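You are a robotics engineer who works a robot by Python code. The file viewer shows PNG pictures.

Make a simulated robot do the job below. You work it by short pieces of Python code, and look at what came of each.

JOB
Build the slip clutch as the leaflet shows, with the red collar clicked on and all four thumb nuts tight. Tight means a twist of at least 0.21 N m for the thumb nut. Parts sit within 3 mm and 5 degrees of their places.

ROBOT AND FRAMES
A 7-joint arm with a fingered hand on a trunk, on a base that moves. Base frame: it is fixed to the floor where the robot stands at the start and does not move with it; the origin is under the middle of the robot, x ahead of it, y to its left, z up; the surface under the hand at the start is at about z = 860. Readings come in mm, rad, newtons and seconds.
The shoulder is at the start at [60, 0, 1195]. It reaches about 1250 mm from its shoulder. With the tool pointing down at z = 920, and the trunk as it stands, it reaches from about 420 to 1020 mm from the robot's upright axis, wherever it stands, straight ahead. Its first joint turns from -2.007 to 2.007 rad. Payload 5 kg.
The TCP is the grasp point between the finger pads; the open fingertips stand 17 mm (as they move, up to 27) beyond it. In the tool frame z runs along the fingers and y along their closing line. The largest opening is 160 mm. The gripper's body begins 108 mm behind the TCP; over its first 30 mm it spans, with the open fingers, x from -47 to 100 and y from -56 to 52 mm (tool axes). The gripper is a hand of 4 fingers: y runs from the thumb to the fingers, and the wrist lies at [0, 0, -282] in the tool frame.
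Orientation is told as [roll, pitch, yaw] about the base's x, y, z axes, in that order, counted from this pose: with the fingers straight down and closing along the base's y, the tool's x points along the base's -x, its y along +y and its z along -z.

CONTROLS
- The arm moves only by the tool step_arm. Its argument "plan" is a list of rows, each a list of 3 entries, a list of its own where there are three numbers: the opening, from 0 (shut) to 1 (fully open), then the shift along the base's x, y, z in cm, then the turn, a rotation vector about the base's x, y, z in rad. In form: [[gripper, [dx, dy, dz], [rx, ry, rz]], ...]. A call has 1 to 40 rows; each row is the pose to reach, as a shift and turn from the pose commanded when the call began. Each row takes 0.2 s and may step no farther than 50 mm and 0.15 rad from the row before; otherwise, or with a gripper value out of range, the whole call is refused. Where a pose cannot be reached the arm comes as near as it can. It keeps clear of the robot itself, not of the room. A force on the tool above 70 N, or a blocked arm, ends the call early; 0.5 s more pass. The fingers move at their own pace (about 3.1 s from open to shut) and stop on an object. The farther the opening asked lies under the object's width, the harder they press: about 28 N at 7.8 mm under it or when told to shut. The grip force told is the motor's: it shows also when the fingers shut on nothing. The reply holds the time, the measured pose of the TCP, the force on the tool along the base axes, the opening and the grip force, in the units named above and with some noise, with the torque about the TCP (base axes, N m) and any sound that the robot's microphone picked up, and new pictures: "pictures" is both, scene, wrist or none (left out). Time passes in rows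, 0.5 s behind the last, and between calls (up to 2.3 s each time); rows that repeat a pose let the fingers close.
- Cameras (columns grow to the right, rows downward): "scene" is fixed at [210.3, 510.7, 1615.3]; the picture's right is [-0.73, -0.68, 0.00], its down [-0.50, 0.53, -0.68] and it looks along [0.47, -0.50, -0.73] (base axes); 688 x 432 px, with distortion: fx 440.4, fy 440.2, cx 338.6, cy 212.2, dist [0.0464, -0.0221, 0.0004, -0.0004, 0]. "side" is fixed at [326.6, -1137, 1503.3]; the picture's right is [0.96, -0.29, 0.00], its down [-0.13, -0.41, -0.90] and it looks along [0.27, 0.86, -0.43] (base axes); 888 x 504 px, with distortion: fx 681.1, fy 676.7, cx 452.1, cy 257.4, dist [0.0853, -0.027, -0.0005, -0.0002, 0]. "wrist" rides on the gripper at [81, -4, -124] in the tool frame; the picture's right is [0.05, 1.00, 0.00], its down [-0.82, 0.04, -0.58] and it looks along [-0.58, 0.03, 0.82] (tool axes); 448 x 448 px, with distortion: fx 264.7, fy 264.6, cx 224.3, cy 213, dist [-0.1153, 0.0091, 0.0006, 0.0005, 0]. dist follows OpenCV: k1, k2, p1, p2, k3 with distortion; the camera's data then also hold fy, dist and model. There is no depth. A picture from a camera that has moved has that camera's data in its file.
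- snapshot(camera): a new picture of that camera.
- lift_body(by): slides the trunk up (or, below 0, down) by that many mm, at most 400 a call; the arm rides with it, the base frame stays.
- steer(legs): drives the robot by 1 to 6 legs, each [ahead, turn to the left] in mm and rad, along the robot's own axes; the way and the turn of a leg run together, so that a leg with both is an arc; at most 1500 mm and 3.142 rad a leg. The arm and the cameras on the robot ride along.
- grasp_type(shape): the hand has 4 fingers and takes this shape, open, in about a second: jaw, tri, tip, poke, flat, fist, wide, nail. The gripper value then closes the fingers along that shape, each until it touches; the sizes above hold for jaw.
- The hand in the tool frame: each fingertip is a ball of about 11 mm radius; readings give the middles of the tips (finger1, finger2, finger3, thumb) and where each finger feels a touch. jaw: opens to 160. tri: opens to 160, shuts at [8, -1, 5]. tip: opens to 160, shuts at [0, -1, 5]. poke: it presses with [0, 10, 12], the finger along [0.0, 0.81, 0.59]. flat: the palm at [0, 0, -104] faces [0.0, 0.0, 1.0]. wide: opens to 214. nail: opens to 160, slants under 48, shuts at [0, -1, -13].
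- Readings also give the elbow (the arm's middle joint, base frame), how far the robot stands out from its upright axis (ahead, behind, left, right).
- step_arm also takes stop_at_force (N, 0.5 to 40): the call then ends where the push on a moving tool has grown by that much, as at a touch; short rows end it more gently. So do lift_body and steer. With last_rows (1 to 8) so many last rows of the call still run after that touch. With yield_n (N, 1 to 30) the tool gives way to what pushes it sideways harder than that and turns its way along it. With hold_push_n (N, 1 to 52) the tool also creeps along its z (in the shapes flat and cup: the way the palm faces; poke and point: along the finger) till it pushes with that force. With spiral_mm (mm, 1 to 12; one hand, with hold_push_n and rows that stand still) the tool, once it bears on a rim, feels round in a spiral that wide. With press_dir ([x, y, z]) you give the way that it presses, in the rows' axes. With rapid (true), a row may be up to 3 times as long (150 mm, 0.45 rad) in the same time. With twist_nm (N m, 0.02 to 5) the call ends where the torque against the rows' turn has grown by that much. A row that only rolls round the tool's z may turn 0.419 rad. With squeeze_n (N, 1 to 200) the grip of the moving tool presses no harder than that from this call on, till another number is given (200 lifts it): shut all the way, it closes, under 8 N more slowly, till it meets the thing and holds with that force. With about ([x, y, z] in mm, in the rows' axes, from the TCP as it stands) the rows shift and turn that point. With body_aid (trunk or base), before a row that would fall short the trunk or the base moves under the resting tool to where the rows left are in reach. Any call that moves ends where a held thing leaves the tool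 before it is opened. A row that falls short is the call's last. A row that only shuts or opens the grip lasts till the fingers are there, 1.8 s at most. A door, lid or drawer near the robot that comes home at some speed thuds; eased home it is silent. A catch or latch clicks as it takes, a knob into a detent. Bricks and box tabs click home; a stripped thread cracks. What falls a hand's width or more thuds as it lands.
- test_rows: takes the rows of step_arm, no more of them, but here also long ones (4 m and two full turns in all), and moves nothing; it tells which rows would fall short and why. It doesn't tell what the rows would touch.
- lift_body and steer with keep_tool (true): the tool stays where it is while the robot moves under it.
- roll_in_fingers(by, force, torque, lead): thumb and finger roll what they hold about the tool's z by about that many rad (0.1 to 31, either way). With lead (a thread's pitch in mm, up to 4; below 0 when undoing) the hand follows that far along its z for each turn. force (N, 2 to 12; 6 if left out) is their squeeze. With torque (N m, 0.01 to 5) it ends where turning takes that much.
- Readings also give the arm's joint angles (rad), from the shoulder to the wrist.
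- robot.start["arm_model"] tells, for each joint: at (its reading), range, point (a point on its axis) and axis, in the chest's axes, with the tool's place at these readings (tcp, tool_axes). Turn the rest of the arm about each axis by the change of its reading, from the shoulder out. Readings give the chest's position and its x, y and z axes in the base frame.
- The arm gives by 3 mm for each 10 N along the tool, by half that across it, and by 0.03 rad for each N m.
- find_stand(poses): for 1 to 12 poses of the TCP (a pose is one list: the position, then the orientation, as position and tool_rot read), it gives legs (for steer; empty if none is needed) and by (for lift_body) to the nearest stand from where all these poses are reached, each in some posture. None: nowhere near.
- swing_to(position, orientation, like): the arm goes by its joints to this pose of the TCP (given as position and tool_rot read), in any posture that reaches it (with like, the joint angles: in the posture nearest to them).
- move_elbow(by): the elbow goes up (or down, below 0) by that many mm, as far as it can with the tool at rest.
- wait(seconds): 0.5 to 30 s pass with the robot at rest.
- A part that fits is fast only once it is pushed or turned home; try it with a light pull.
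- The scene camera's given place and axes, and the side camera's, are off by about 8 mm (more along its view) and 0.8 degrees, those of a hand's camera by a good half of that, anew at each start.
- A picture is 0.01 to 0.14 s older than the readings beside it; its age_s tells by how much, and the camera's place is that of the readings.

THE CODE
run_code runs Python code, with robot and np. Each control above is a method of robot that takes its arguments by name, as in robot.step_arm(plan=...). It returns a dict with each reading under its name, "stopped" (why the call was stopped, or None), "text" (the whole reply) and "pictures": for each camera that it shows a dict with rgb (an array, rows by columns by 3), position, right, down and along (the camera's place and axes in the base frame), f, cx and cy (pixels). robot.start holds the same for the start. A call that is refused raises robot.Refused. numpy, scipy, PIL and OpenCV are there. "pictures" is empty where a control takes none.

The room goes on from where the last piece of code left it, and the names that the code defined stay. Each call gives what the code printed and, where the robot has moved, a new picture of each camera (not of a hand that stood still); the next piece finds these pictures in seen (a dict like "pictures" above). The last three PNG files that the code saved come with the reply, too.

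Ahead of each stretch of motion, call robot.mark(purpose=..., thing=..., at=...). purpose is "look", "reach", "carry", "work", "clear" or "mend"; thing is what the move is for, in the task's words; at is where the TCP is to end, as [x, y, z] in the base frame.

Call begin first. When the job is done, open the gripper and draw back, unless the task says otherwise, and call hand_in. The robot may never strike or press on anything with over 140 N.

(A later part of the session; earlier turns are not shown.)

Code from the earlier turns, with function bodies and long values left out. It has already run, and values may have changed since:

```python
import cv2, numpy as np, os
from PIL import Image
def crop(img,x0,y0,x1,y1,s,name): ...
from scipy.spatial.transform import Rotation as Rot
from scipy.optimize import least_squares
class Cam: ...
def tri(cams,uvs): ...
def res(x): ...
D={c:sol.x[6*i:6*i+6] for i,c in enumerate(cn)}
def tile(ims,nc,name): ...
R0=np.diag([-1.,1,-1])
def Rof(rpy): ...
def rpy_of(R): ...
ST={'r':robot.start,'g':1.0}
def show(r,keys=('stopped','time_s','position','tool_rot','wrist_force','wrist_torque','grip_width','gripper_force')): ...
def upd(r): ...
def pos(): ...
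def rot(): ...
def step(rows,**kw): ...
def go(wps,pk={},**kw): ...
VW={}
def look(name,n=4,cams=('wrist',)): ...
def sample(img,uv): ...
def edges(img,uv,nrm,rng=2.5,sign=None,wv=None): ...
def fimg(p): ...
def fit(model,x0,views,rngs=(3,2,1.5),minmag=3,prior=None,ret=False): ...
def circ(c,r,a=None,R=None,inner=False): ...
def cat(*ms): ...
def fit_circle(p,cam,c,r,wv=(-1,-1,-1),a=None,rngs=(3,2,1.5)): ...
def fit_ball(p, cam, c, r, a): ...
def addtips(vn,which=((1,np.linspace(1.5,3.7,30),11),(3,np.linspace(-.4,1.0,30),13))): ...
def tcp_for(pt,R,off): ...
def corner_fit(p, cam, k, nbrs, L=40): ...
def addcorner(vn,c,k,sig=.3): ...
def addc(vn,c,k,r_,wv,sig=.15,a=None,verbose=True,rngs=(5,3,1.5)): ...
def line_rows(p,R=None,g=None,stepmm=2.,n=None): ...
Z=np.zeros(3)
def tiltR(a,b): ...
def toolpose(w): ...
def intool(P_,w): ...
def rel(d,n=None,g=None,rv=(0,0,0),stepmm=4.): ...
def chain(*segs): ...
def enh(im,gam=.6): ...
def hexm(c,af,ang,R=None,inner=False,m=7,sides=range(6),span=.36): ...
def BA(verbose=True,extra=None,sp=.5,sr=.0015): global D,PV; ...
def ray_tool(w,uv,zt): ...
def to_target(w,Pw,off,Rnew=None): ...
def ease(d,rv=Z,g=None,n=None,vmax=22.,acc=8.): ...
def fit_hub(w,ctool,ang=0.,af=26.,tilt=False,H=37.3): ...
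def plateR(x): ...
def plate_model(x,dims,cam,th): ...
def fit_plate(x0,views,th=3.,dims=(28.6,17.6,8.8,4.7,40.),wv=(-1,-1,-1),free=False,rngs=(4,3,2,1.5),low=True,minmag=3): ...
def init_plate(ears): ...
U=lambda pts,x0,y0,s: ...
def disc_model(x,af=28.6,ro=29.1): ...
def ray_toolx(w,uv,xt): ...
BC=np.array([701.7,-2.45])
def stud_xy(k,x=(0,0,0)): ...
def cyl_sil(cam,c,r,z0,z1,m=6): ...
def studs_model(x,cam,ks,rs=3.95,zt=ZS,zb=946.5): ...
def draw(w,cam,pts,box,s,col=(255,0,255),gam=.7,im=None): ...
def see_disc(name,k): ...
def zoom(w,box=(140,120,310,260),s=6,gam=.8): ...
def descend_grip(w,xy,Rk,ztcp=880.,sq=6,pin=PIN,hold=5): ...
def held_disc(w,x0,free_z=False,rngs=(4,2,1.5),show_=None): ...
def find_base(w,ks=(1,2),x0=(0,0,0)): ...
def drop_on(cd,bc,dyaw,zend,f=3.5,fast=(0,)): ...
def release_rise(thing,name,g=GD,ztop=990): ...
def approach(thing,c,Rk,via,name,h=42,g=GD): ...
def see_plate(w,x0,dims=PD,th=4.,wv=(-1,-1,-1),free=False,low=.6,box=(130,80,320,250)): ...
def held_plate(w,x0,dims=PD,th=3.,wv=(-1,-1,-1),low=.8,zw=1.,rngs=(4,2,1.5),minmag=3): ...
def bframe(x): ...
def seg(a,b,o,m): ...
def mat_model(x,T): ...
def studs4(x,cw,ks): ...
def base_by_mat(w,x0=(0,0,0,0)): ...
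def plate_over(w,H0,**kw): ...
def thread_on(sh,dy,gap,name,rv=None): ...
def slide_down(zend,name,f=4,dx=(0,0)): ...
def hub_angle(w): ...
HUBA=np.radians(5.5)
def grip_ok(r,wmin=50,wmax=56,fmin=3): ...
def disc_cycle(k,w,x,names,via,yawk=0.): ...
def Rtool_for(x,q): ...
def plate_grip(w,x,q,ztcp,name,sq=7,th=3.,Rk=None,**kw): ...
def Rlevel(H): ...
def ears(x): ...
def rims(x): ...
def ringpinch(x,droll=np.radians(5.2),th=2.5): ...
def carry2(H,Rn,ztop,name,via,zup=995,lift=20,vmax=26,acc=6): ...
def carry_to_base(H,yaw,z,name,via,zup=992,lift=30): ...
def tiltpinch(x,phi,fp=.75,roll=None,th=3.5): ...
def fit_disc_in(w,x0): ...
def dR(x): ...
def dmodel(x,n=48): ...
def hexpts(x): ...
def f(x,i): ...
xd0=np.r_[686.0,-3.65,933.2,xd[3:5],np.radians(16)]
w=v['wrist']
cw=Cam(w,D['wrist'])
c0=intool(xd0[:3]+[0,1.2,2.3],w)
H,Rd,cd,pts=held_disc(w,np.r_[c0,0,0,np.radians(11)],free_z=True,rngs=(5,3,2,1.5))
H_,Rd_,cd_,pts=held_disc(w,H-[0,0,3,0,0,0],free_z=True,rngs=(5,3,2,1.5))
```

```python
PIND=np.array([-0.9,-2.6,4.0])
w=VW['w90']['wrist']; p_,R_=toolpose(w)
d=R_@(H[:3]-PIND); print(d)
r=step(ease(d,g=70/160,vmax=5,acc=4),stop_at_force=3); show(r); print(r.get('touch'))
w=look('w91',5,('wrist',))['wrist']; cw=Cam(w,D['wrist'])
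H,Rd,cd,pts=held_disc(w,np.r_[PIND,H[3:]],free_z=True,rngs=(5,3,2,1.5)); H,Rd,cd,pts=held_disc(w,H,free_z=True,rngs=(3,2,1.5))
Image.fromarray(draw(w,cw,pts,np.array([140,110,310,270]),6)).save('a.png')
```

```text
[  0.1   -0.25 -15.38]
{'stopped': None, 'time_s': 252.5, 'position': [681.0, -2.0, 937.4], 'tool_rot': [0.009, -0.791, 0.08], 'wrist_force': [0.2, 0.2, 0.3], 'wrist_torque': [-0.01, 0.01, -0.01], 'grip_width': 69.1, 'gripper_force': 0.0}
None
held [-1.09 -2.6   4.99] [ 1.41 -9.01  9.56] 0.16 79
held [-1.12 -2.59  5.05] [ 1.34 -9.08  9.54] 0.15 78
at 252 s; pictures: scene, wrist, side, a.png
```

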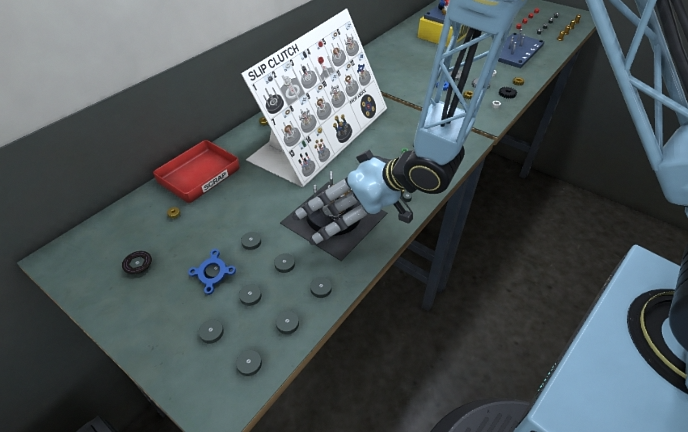

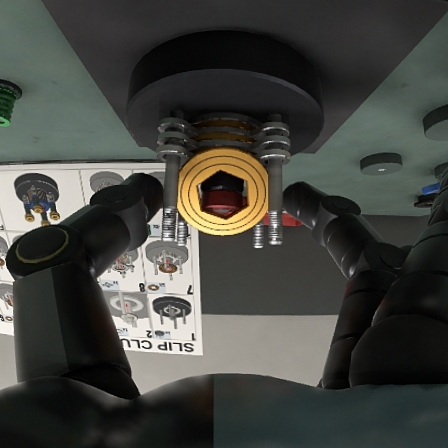

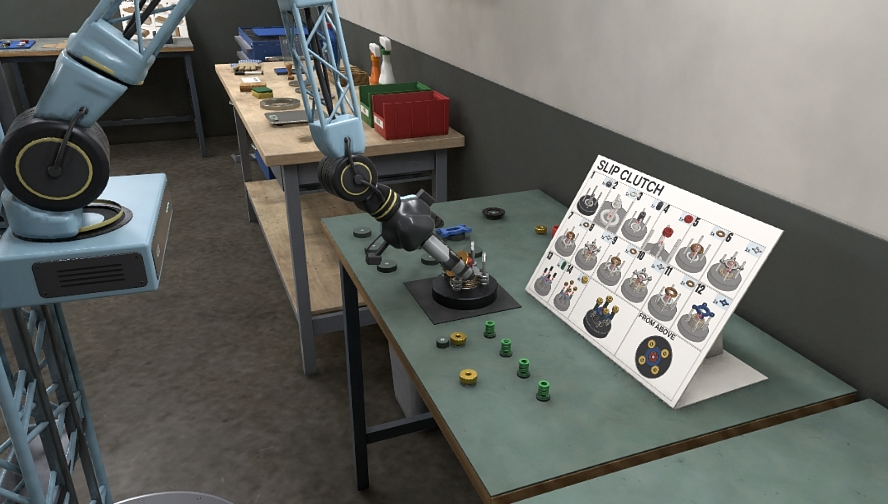

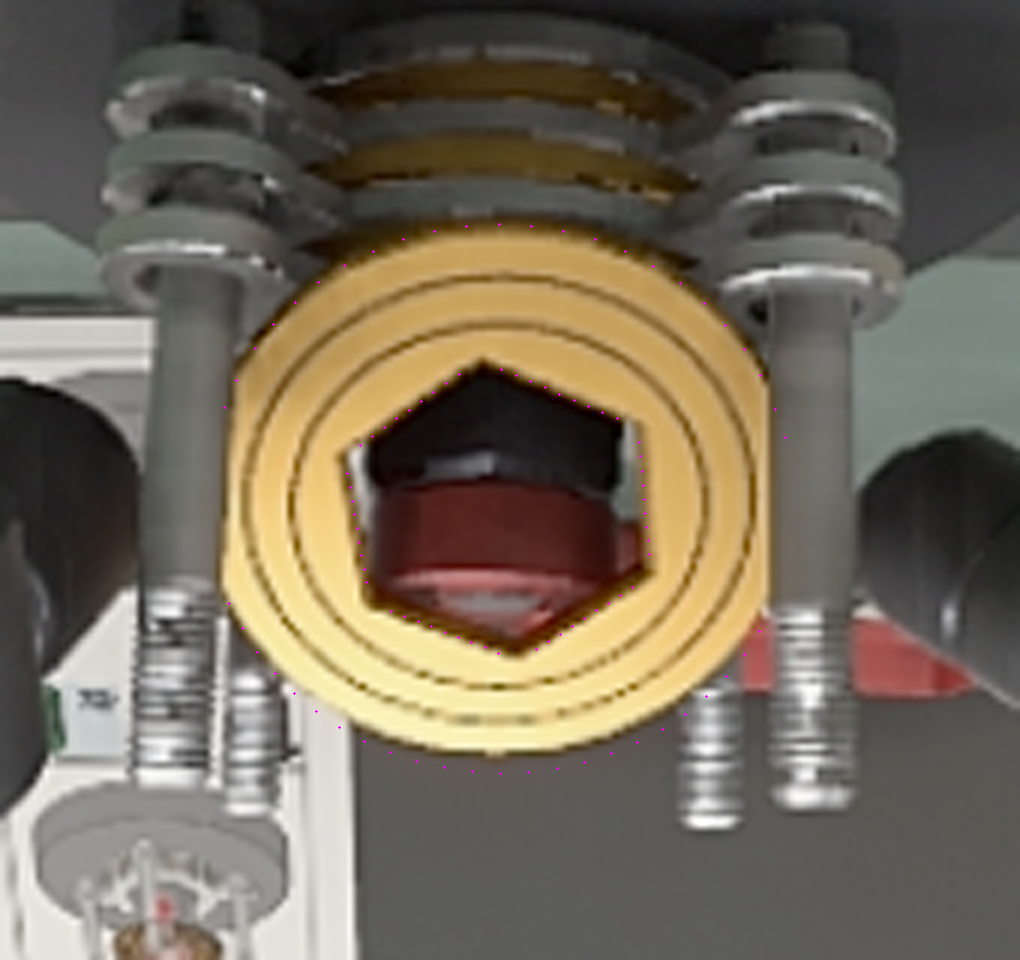

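```python
from scipy.ndimage import map_coordinates
def groove_fit(w,x0,rad=(20.,24.3),free_r=False,fixz=False):
    p_,R_=toolpose(w); cw=Cam(w,D['wrist']); Rl=R_@R0
    L=w['rgb'].astype(float)@np.array([.4,.5,.1]); a=np.linspace(0,2*np.pi,72,endpoint=False)
    def pts(x,dr=0.):
        R=Rl@Rot.from_rotvec([x[3],x[4],0]).as_matrix(); c=p_+R_@x[:3]; rr=x[5:7] if free_r else rad
        return np.concatenate([c+(r_+dr)*(np.outer(np.cos(a),R[:,0])+np.outer(np.sin(a),R[:,1])) for r_ in rr])
    x=np.r_[x0[:5],rad] if free_r else np.array(x0[:5],float)
    for rng in (2.2,1.5,1.0):
        uv=cw.proj(pts(x)); n=cw.proj(pts(x,.1))-uv; n/=np.linalg.norm(n,axis=1,keepdims=True)
        s=np.arange(-rng,rng+.01,.1); E=[];ok=[]
        for q,nn in zip(uv,n):
            f=lambda o:map_coordinates(L,[(q[1]+(s+o)*nn[1]),(q[0]+(s+o)*nn[0])],order=3,prefilter=False)
            v=(f(-1.5)+f(1.5))/2-f(0); i=v.argmax(); E.append(q+s[i]*nn); ok.append(v[i]>4 and 0<i<len(s)-1)
        E=np.array(E); ok=np.array(ok)
        rs=lambda x:np.r_[((cw.proj(pts(x))-E)*n).sum(1)[ok],(x[2]-x0[2])*(50 if fixz else 0)]
        x=least_squares(rs,x,loss='cauchy',f_scale=.25).x
    print(x[:3].round(2),np.degrees(x[3:5]).round(2),x[5:],np.median(np.abs(rs(x))).round(3),ok.sum())
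    return x,pts(x)
x_,_=groove_fit(VW['w39']['wrist'],[-.35,-3,4.6,0,0],free_r=True,fixz=True); GR=x_[5:7]
for nm,x0 in [('w39',[-.35,-3,4.6]),('w40',[-.5,-3.1,4.8]),('w50',[-1,-1.56,5]),('w51',[-1,-1.56,5]),('w67',[-2.2,-2.4,6.2]),('w68',[-2.3,-2.6,6.4]),('w87',[.6,-2.4,4.7]),('w90',[9.96,-3,14.9]),('w91',[-.3,-2.6,4.5])]:
    print(nm,end=' '); xg,pp=groove_fit(VW[nm]['wrist'],x0+[0,-.02],GR)
Image.fromarray(draw(w,cw,pp,np.array([140,110,310,270]),6)).save('a.png')
```

```text
[-0.58 -3.13  4.6 ] [-0.14  0.06] [20.29 24.85] 0.08 143
w39 [-0.58 -3.13  4.59] [-0.11  0.08] [] 0.074 143
w40 [-0.68 -3.13  4.75] [-0.26 -1.37] [] 0.084 144
w50 [-1.59 -1.61  5.56] [-0.47 -0.24] [] 0.017 144
w51 [-1.64 -1.6   5.63] [-0.58 -0.6 ] [] 0.014 144
w67 [-2.56 -2.47  6.4 ] [-0.37  0.09] [] 0.095 144
w68 [-2.65 -2.64  6.68] [-0.06  0.23] [] 0.085 144
w87 [ 0.22 -2.47  5.13] [-0.47  0.1 ] [] 0.087 144
w90 [10.02 -2.84 15.08] [-0.99 -2.39] [] 0.007 144
w91 [-0.57 -2.61  5.02] [-0.99 -2.46] [] 0.03 144
at 252 s; pictures: a.png
```

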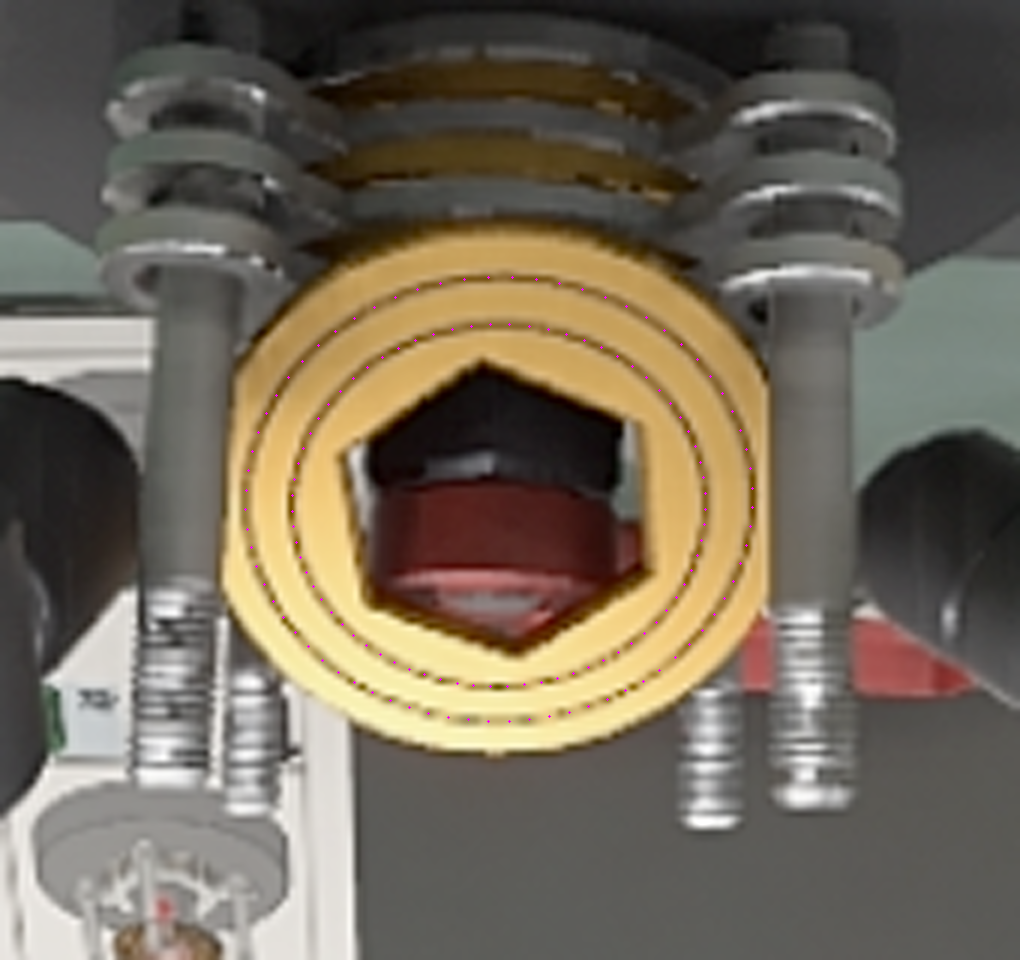

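```python
p_,R_=toolpose(w); d=R_@np.array([.7,0,.9]); g=ST['g']
r=step([[g,d/10,Z]]+[[0,d/10,Z]]*5,squeeze_n=8); show(r); print(r['fingertips'],r.get('touch'))
w=look('w92',4,('wrist',))['wrist']; cw=Cam(w,D['wrist'])
xg,pp=groove_fit(w,[-1.2,-2.6,4.2,-.017,-.04],GR)
Image.fromarray(draw(w,cw,pp,np.array([140,110,310,270]),6)).save('a.png')
```

```text
{'stopped': None, 'time_s': 254.6, 'position': [681.8, -0.1, 937.3], 'tool_rot': [0.011, -0.791, 0.08], 'wrist_force': [0.9, 0.0, -0.2], 'wrist_torque': [0.05, -0.01, -0.02], 'grip_width': 53.1, 'gripper_force': 8.0}
[[30.1, 102.3, 1.3], [0.5, 36.8, 6.2], [-29.5, 104.7, 0.6], [0.2, -38.5, 3.8]] [None, [1.3, 28.3, 6.3], None, [2.0, -29.2, 4.3]]
[-0.65 -2.51  4.31] [-0.97 -2.94] [] 0.081 144
at 255 s; pictures: scene, wrist, side, a.png
```

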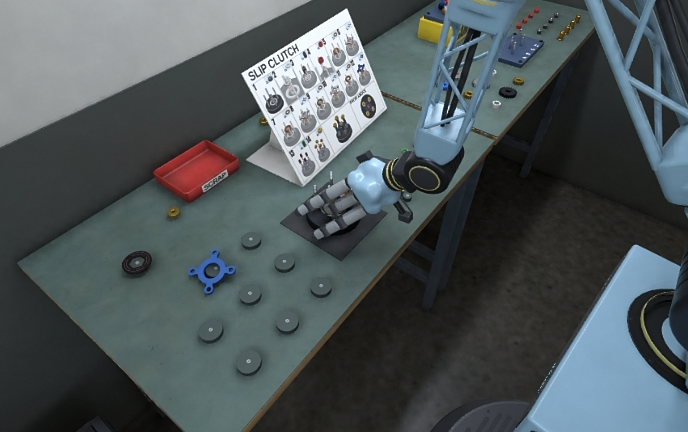

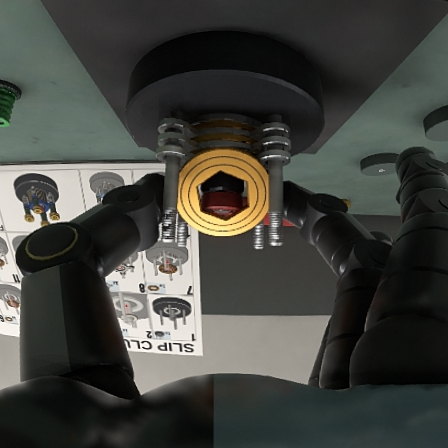

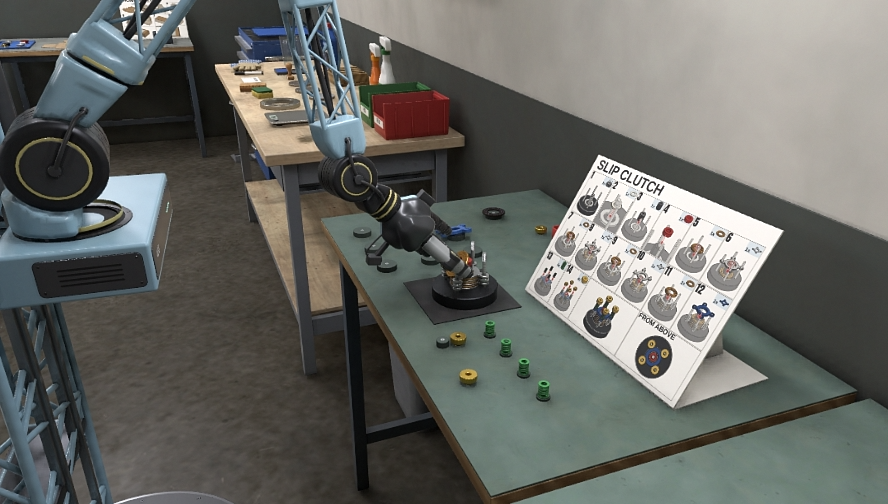

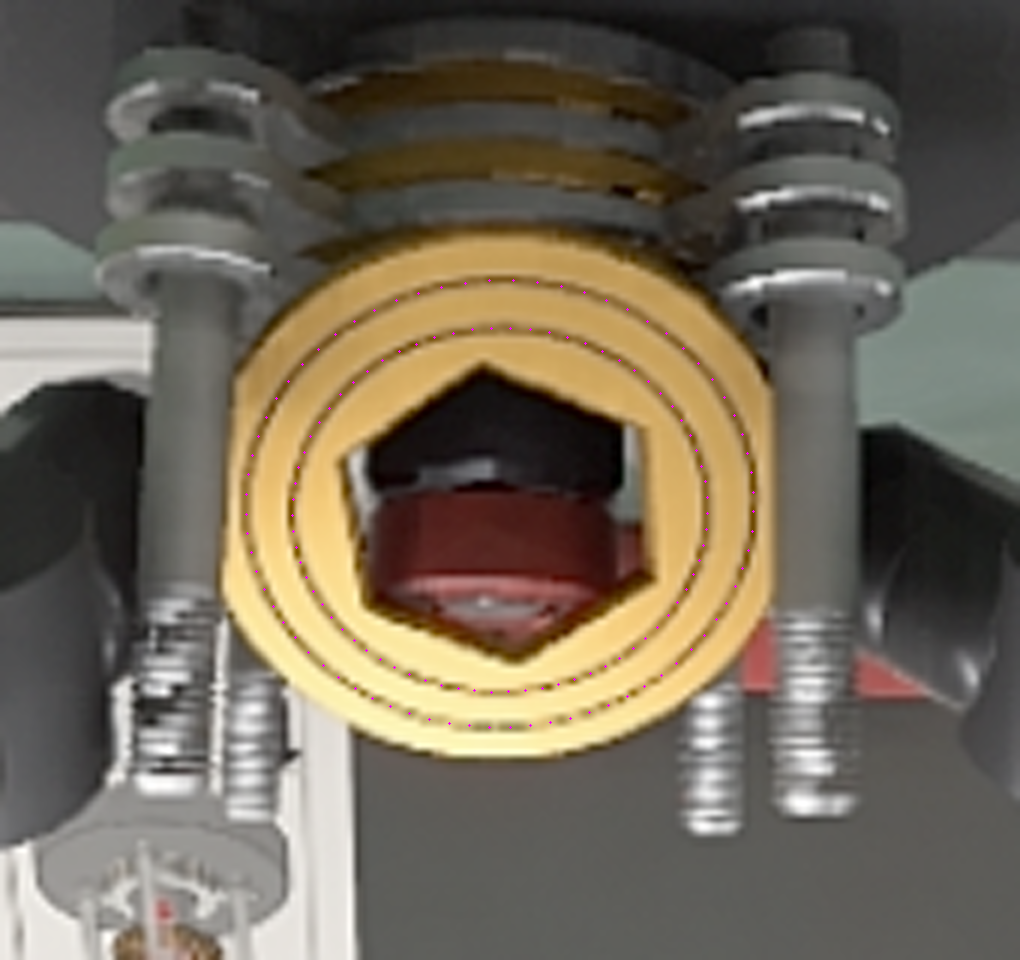

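```python
def touch_avg(n=10):
    T=[];F=[];t0=None
    for i in range(n):
        r=robot.snapshot(camera='wrist')
        if r.get('touch') is None: print(list(r.keys())); return
        T.append([r['touch'][1],r['touch'][3]]); F.append([r['fingertips'][1],r['fingertips'][3]])
    T=np.array(T,float);F=np.array(F,float); print(r.get('time_s'),(T-F).mean(0).round(2),T.std(0).round(2),F.mean(0))
touch_avg()
```

```text
['stopped', 'text', 'taken', 'pictures']
at 255 s; pictures: none, as the robot has not moved
```

```python
Hd=np.r_[xg,np.radians(9.1)]
def Rlevel2(H,ang): return Rot.from_rotvec([0,0,ang]).as_matrix()@(Rot.from_rotvec([H[3],H[4],0]).as_matrix()@Rot.from_rotvec([0,0,H[5]]).as_matrix()).T@R0
Rn=Rlevel2(Hd,HUBA); print(rpy_of(Rn))
R1=rot(); p1_=pos(); off=Hd[:3]+[0,0,2]; c1=p1_+R1@off; print('mid',c1)
rv=Rot.from_matrix(Rn@R1.T).as_rotvec(); ce=np.r_[BC+[.3,.2],952]
tab=[(.02,3,0),(.08,8,0),(.3,15,.02),(.62,21,.09),(.9,25,.2),(1,26,.34),(1,26,.48),(1,25,.62),(1,23,.76),(1,21,.88),(1,19,.96),(1,18,1)]
rows=[]
for a,z,b in tab:
    c=np.r_[c1[:2]+(ce[:2]-c1[:2])*a,c1[2]+z]; R=Rot.from_rotvec(rv*b).as_matrix()@R1
    rows.append([0,(c-R@off-p1_)/10,rv*b])
robot.mark(purpose='carry',thing='friction disc',at=[701,0,922])
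r=step(rows); show(r); print(r['fingertips'],r.get('touch'),r.get('heard'))
v=look('w93',5,('wrist','side')); w=v['wrist']
xg,pp=groove_fit(w,xg,GR)
H,Rd,cd,pts=held_disc(w,np.r_[xg,Hd[5]]); bc,by,pts2=find_base(w); xb=base_by_mat(w); p_,R_=toolpose(w); cd=p_+R_@xg[:3]
ang=np.arctan2(*( (R_@R0@Rot.from_rotvec([H[3],H[4],0]).as_matrix()@np.array([np.cos(H[5]),np.sin(H[5]),0]))[[1,0]] )); dy=HUBA-ang; print(cd,bc,np.degrees(dy),Rd[:,2])
Image.fromarray(draw(w,Cam(w,D['wrist']),np.r_[pts,pts2],np.array([140,100,310,260]),6)).save('a.png')
```

```text
[ 0.02  0.05 -0.06]
mid [686.94  -2.14 933.3 ]
{'stopped': None, 'time_s': 257.5, 'position': [701.7, -0.5, 958.2], 'tool_rot': [0.017, 0.048, -0.061], 'wrist_force': [0.1, -0.5, -1.4], 'wrist_torque': [0.02, 0.02, 0.02], 'grip_width': 53.0, 'gripper_force': 8.6}
[[30.3, 99.2, 2.9], [0.5, 36.8, 6.2], [-30.2, 106.7, 0.2], [0.2, -38.5, 3.8]] [None, [0.9, 29.2, 6.5], None, [1.8, -29.1, 4.4]] None
[-0.28 -2.47  4.44] [-1.18 -2.79] [] 0.083 144
held [-0.11 -2.46  4.44] [-1.71 -3.12  7.29] 0.22 102
base [-0.9  -0.88] 0.042390498544436245 0.18 51
mat [-1.24 -1.14 -0.45] 0.21 0.09 80
[702.31  -4.68 951.76] [700.8   -3.33] 1.7737770905492465 [-0.    0.01  1.  ]
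at 257 s; pictures: scene, wrist, side, a.png
```

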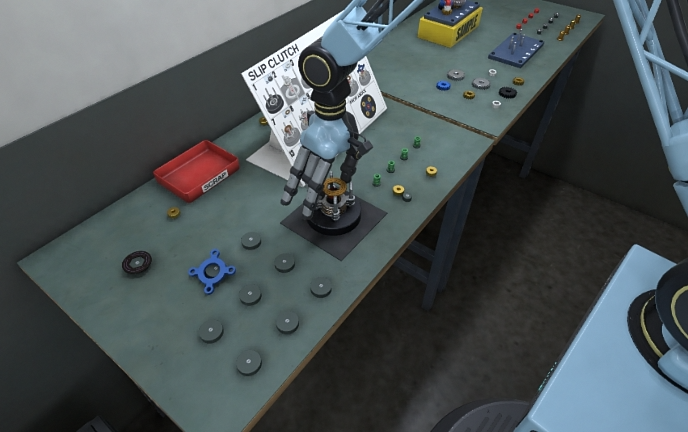

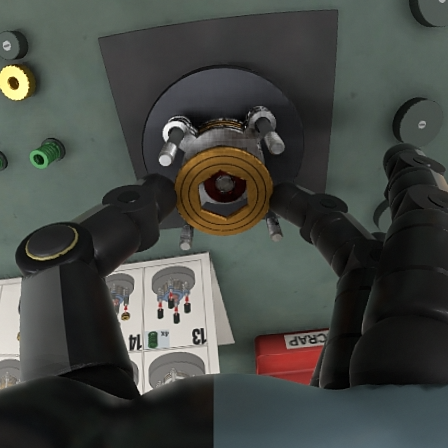

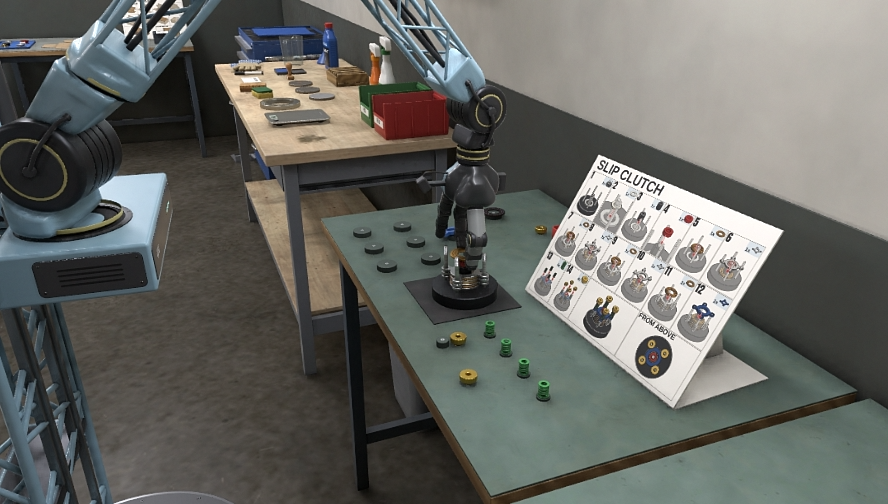

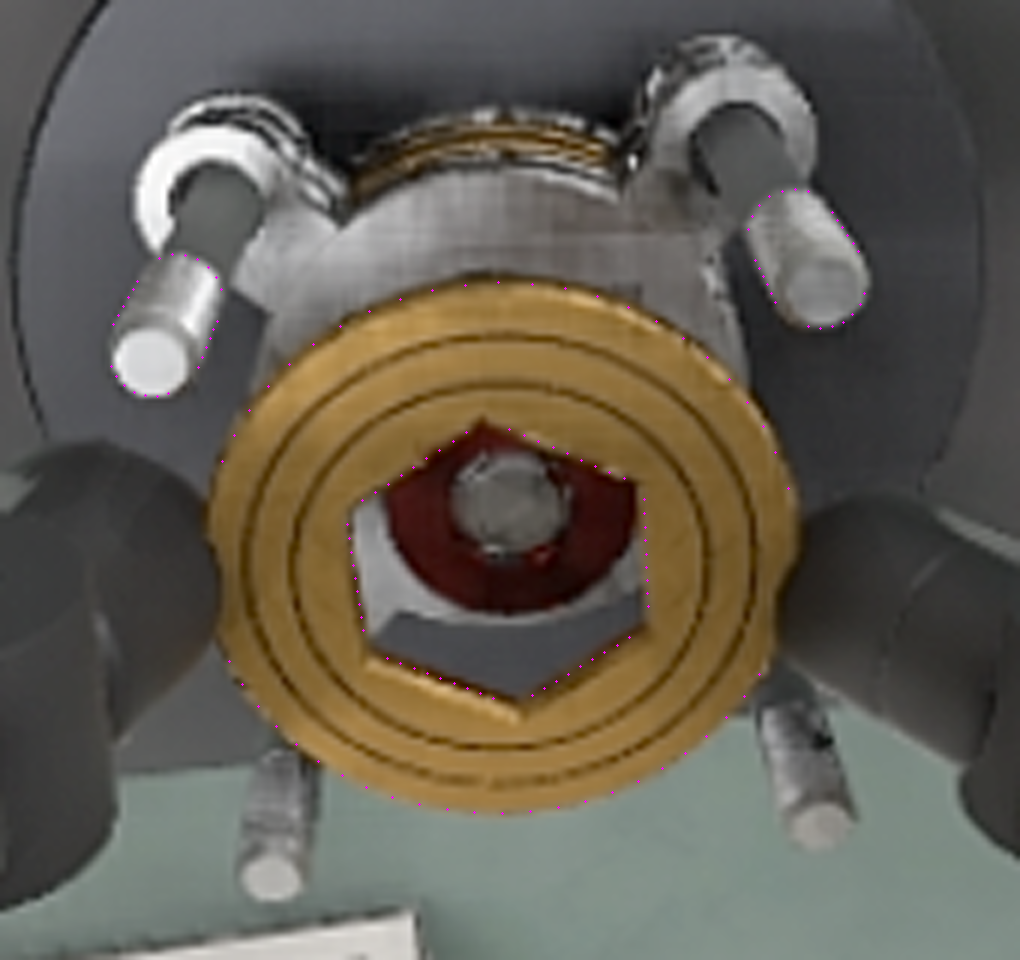

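```python
d=np.r_[bc+[-.1,-.1]-cd[:2],0]; z0=pos()[2]
rows=chain(rel(d+[0,0,-(z0-948.5)],2,rv=[0,0,dy*.8]),rel([0,0,-18],7),rel([0,0,-8],4))
r=step(rows,stop_at_force=3.5); show(r); print(r.get('touch'),r.get('heard'))
v=look('w94',3,('wrist','side')); Image.fromarray(zoom(v['wrist'],(140,110,310,270))).save('a.png'); crop(v['side']['rgb'],425,210,510,310,10,'b.png')
```

```text
{'stopped': "stopped in row 7: the force on the tool changed by as much as was asked; the commanded pose now lies on the row's line, as far along as the tool got", 'time_s': 259.4, 'position': [700.9, -2.9, 940.0], 'tool_rot': [0.015, 0.049, -0.039], 'wrist_force': [0.9, -5.5, -1.4], 'wrist_torque': [0.03, 0.01, 0.06], 'grip_width': 42.7, 'gripper_force': 7.6}
[None, [3.9, 26.8, -8.1], None, [1.9, -26.2, 2.8]] None
at 259 s; pictures: scene, wrist, side, a.png, b.png
```

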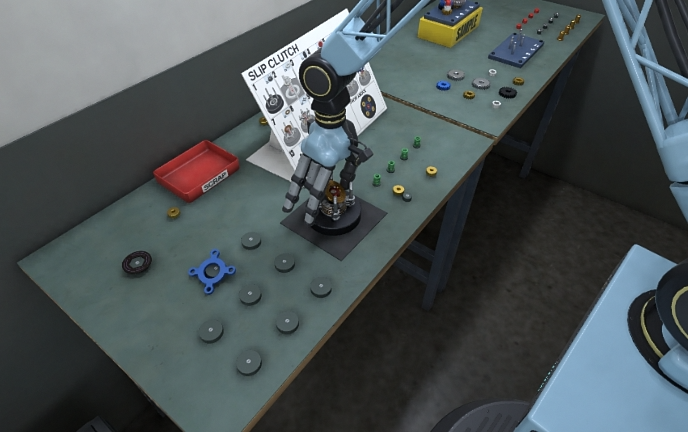

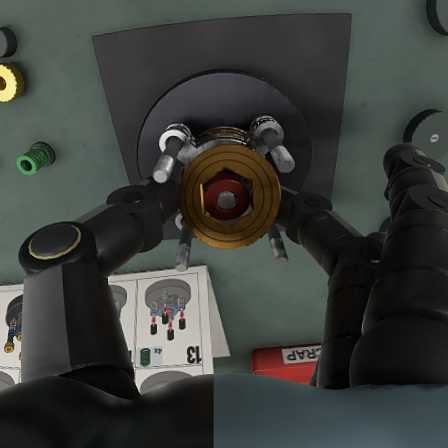

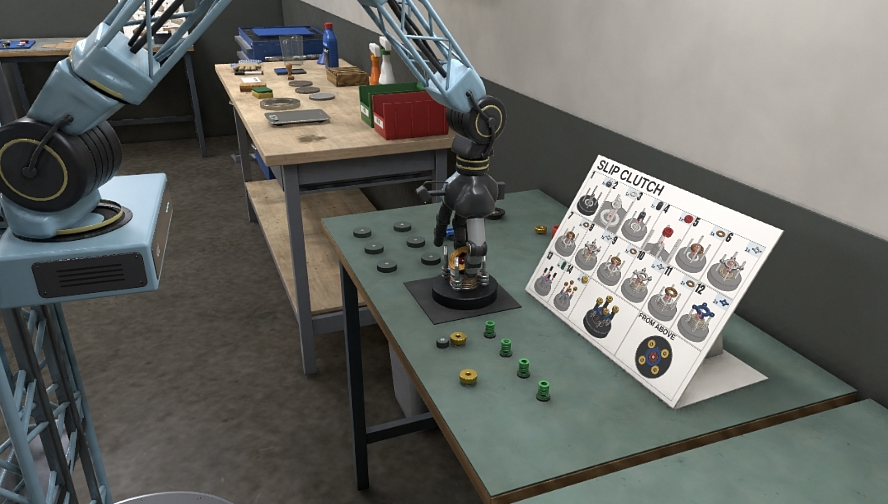

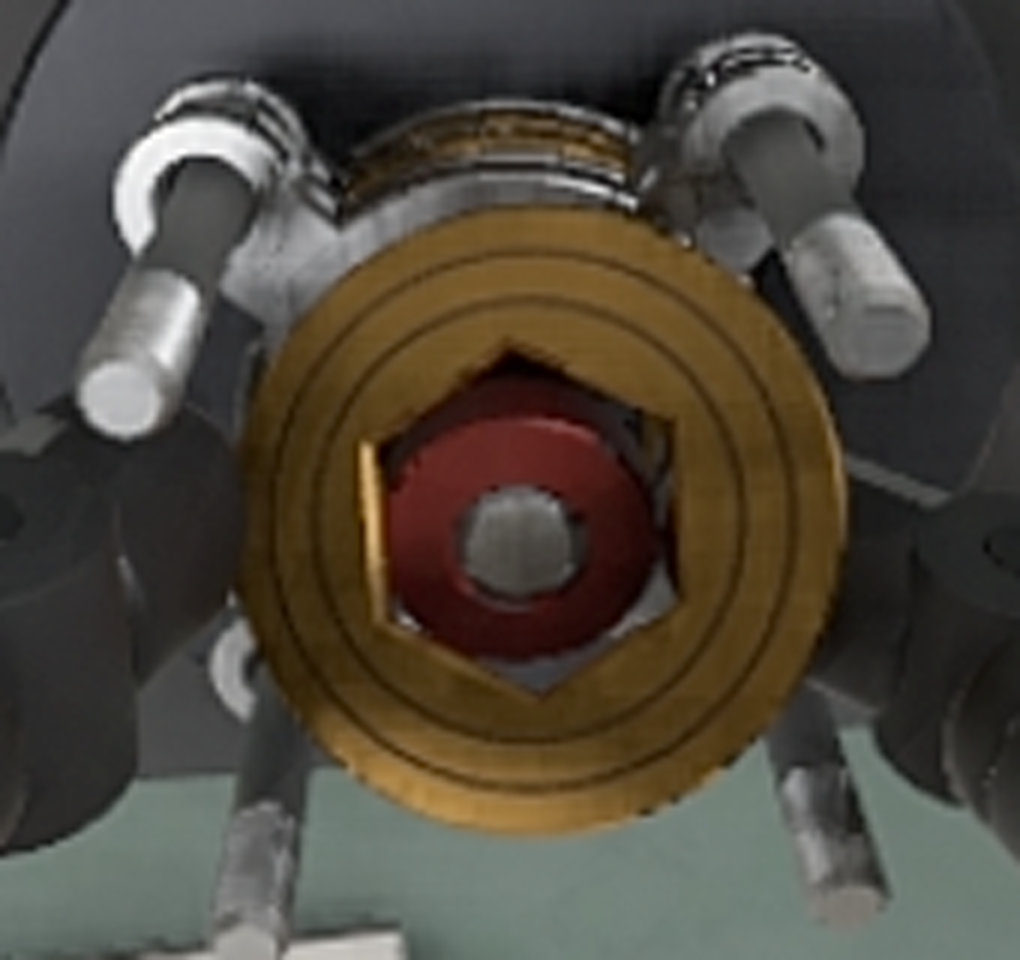

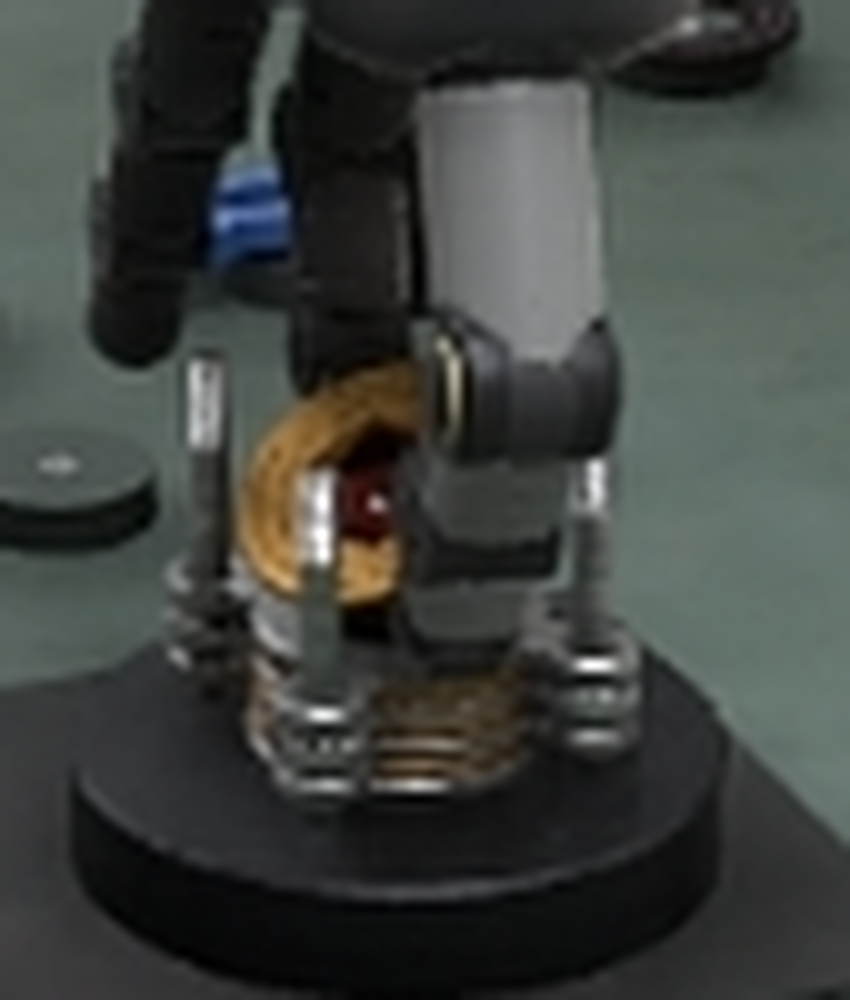

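```python
print(ST['r']['fingertips'])
w=VW['w94']['wrist']; cw=Cam(w,D['wrist']); p_,R_=toolpose(w)
# initial guess from picked groove points
pk1=np.array([[530,253],[272,520],[545,790],[797,520]])/6-.5+[140,110]; pk2=np.array([[530,297],[315,520],[540,742],[747,520]])/6-.5+[140,110]
def gp(x,r_,a): 
    R=R_@R0@Rot.from_rotvec([x[3],x[4],0]).as_matrix(); return p_+R_@x[:3]+r_*(np.outer(np.cos(a),R[:,0])+np.outer(np.sin(a),R[:,1]))
aa=np.linspace(0,2*np.pi,720)
def rs(x): return np.r_[[np.linalg.norm(cw.proj(gp(x,GR[1],aa))-q,axis=1).min() for q in pk1],[np.linalg.norm(cw.proj(gp(x,GR[0],aa))-q,axis=1).min() for q in pk2]]
s=least_squares(rs,[2,0,-3,.3,-.3],diff_step=1e-2); print(s.x,s.cost)
xg2,pp=groove_fit(w,s.x,GR); xg2,pp=groove_fit(w,xg2,GR)
H,Rd,cd,pts=held_disc(w,np.r_[xg2,np.radians(7)]); bc,by,pts2=find_base(w); xb=base_by_mat(w); print('disc',p_+R_@xg2[:3],'normal',(R_@R0@Rot.from_rotvec([*xg2[3:5],0]).as_matrix())[:,2],'base',bc,bframe(xb)[1])
cc=circ(np.r_[bc,938.7+xb[3]],13.6,np.linspace(0,6.28,40))[0]
im=draw(w,cw,np.r_[pp,pts],np.array([160,130,300,260]),7); Image.fromarray(draw(w,cw,cc,np.array([160,130,300,260]),7,(0,255,255),im=im)).save('a.png')
w3=VW['w93']['wrist']; bc3=find_base(w3)[0]; Image.fromarray(draw(w3,Cam(w3,D['wrist']),circ(np.r_[bc3,938.7-.45],13.6,np.linspace(0,6.28,40))[0],np.array([160,130,300,260]),7,(0,255,255))).save('b.png')
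```

```text
[[30.3, 99.2, 2.9], [-0.4, 24.6, 3.6], [-29.9, 104.9, 1.2], [0.2, -36.8, 4.0]]
[ 4.22 -0.46 -3.    0.25 -0.57] 0.4440959039030524
[ 4.21 -0.78 -3.16] [ 16.14 -31.44] [] 0.01 144
[ 4.21 -0.78 -3.15] [ 16.13 -31.5 ] [] 0.003 144
held [ 4.24 -0.76 -3.16] [ 16.77 -31.59  10.51] 0.32 101
base [-1.1 -0.3] -0.023025976402333413 0.19 49
mat [-1.33 -0.53  0.83] -0.13 0.1 80
disc [696.26  -2.73 942.78] normal [-0.49 -0.26  0.84] base [700.6   -2.75] [700.37  -2.98   0.83]
base [-0.9  -0.88] 0.042390498544436245 0.18 51
at 259 s; pictures: a.png, b.png
```

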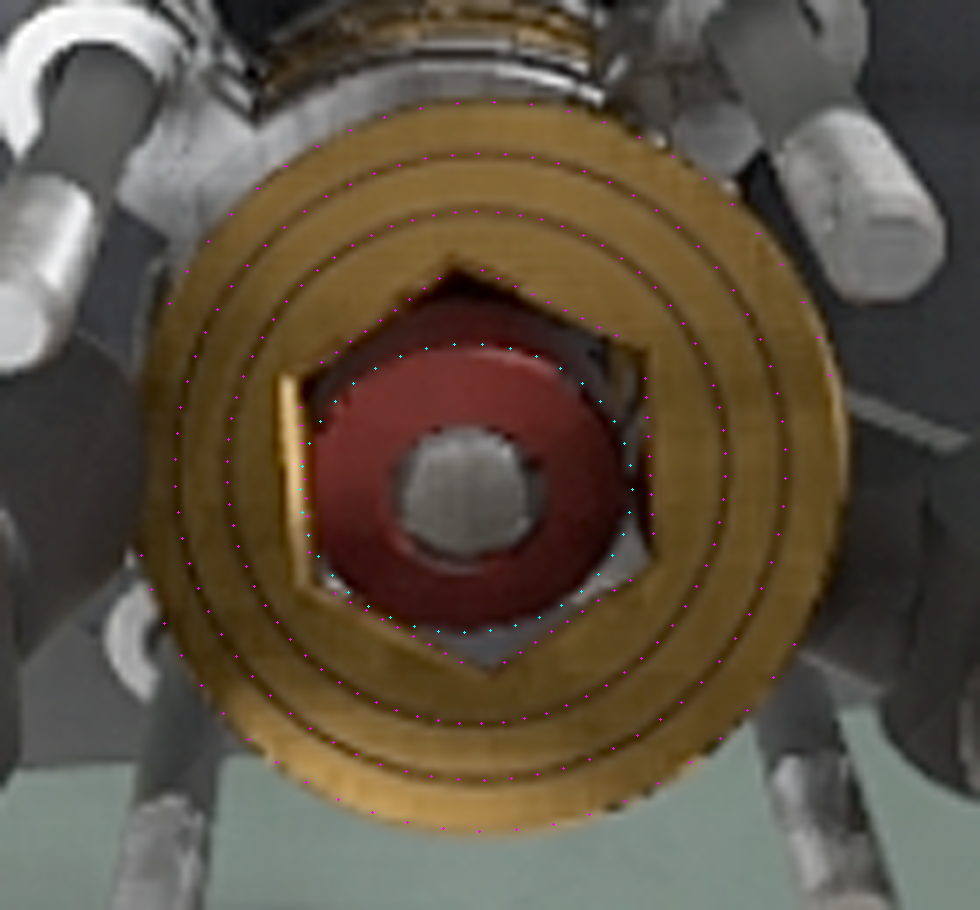

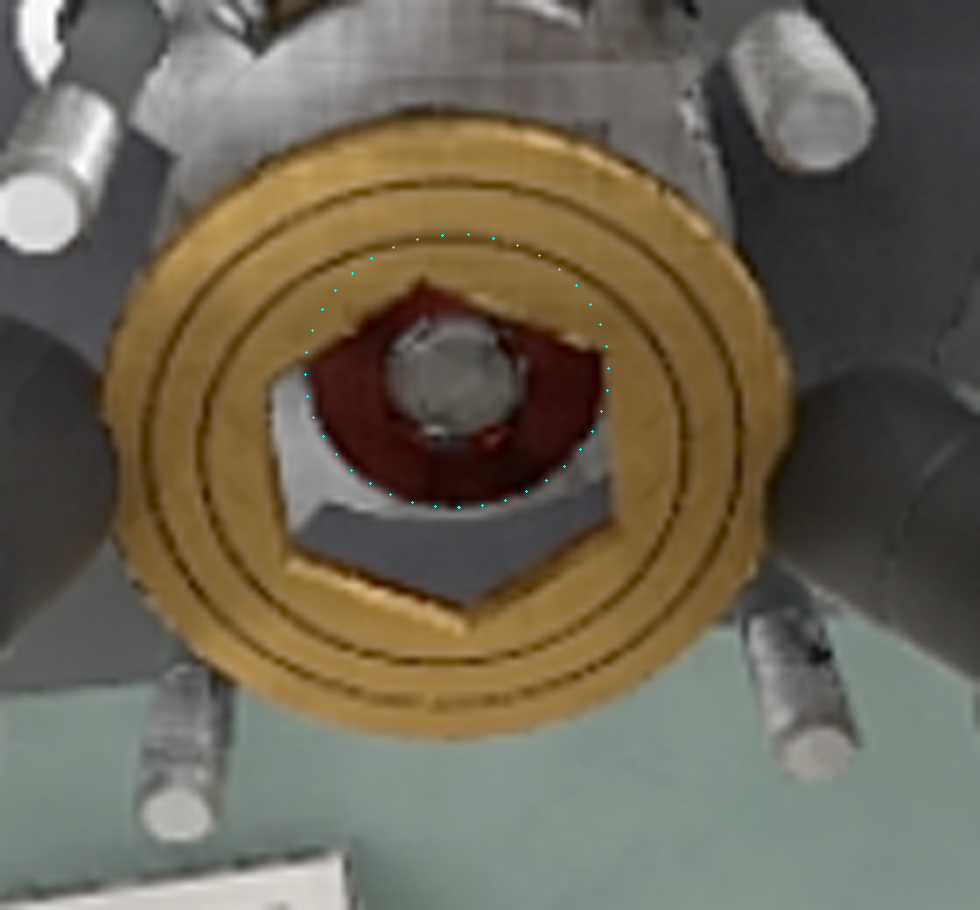

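```python
robot.mark(purpose='mend',thing='friction disc',at=list(pos()))
r=step([[g_/160,Z,Z] for g_ in (48,54,62,72,72)]); show(r); print(r['fingertips'],r.get('touch'),r.get('heard'))
v=look('w95',5,('wrist','side')); w=v['wrist']; Image.fromarray(zoom(w,(140,110,310,270))).save('a.png'); crop(v['side']['rgb'],425,210,510,310,10,'b.png')
```

```text
{'stopped': None, 'time_s': 262.4, 'position': [700.8, -2.8, 939.9], 'tool_rot': [0.015, 0.049, -0.037], 'wrist_force': [-0.5, 0.0, 1.0], 'wrist_torque': [-0.02, 0.0, 0.0], 'grip_width': 71.3, 'gripper_force': 0.0}
[[30.4, 125.0, -14.7], [0.1, 46.5, 6.8], [-30.0, 122.4, -11.4], [-0.1, -47.9, 5.2]] None None
at 262 s; pictures: scene, wrist, side, a.png, b.png
```

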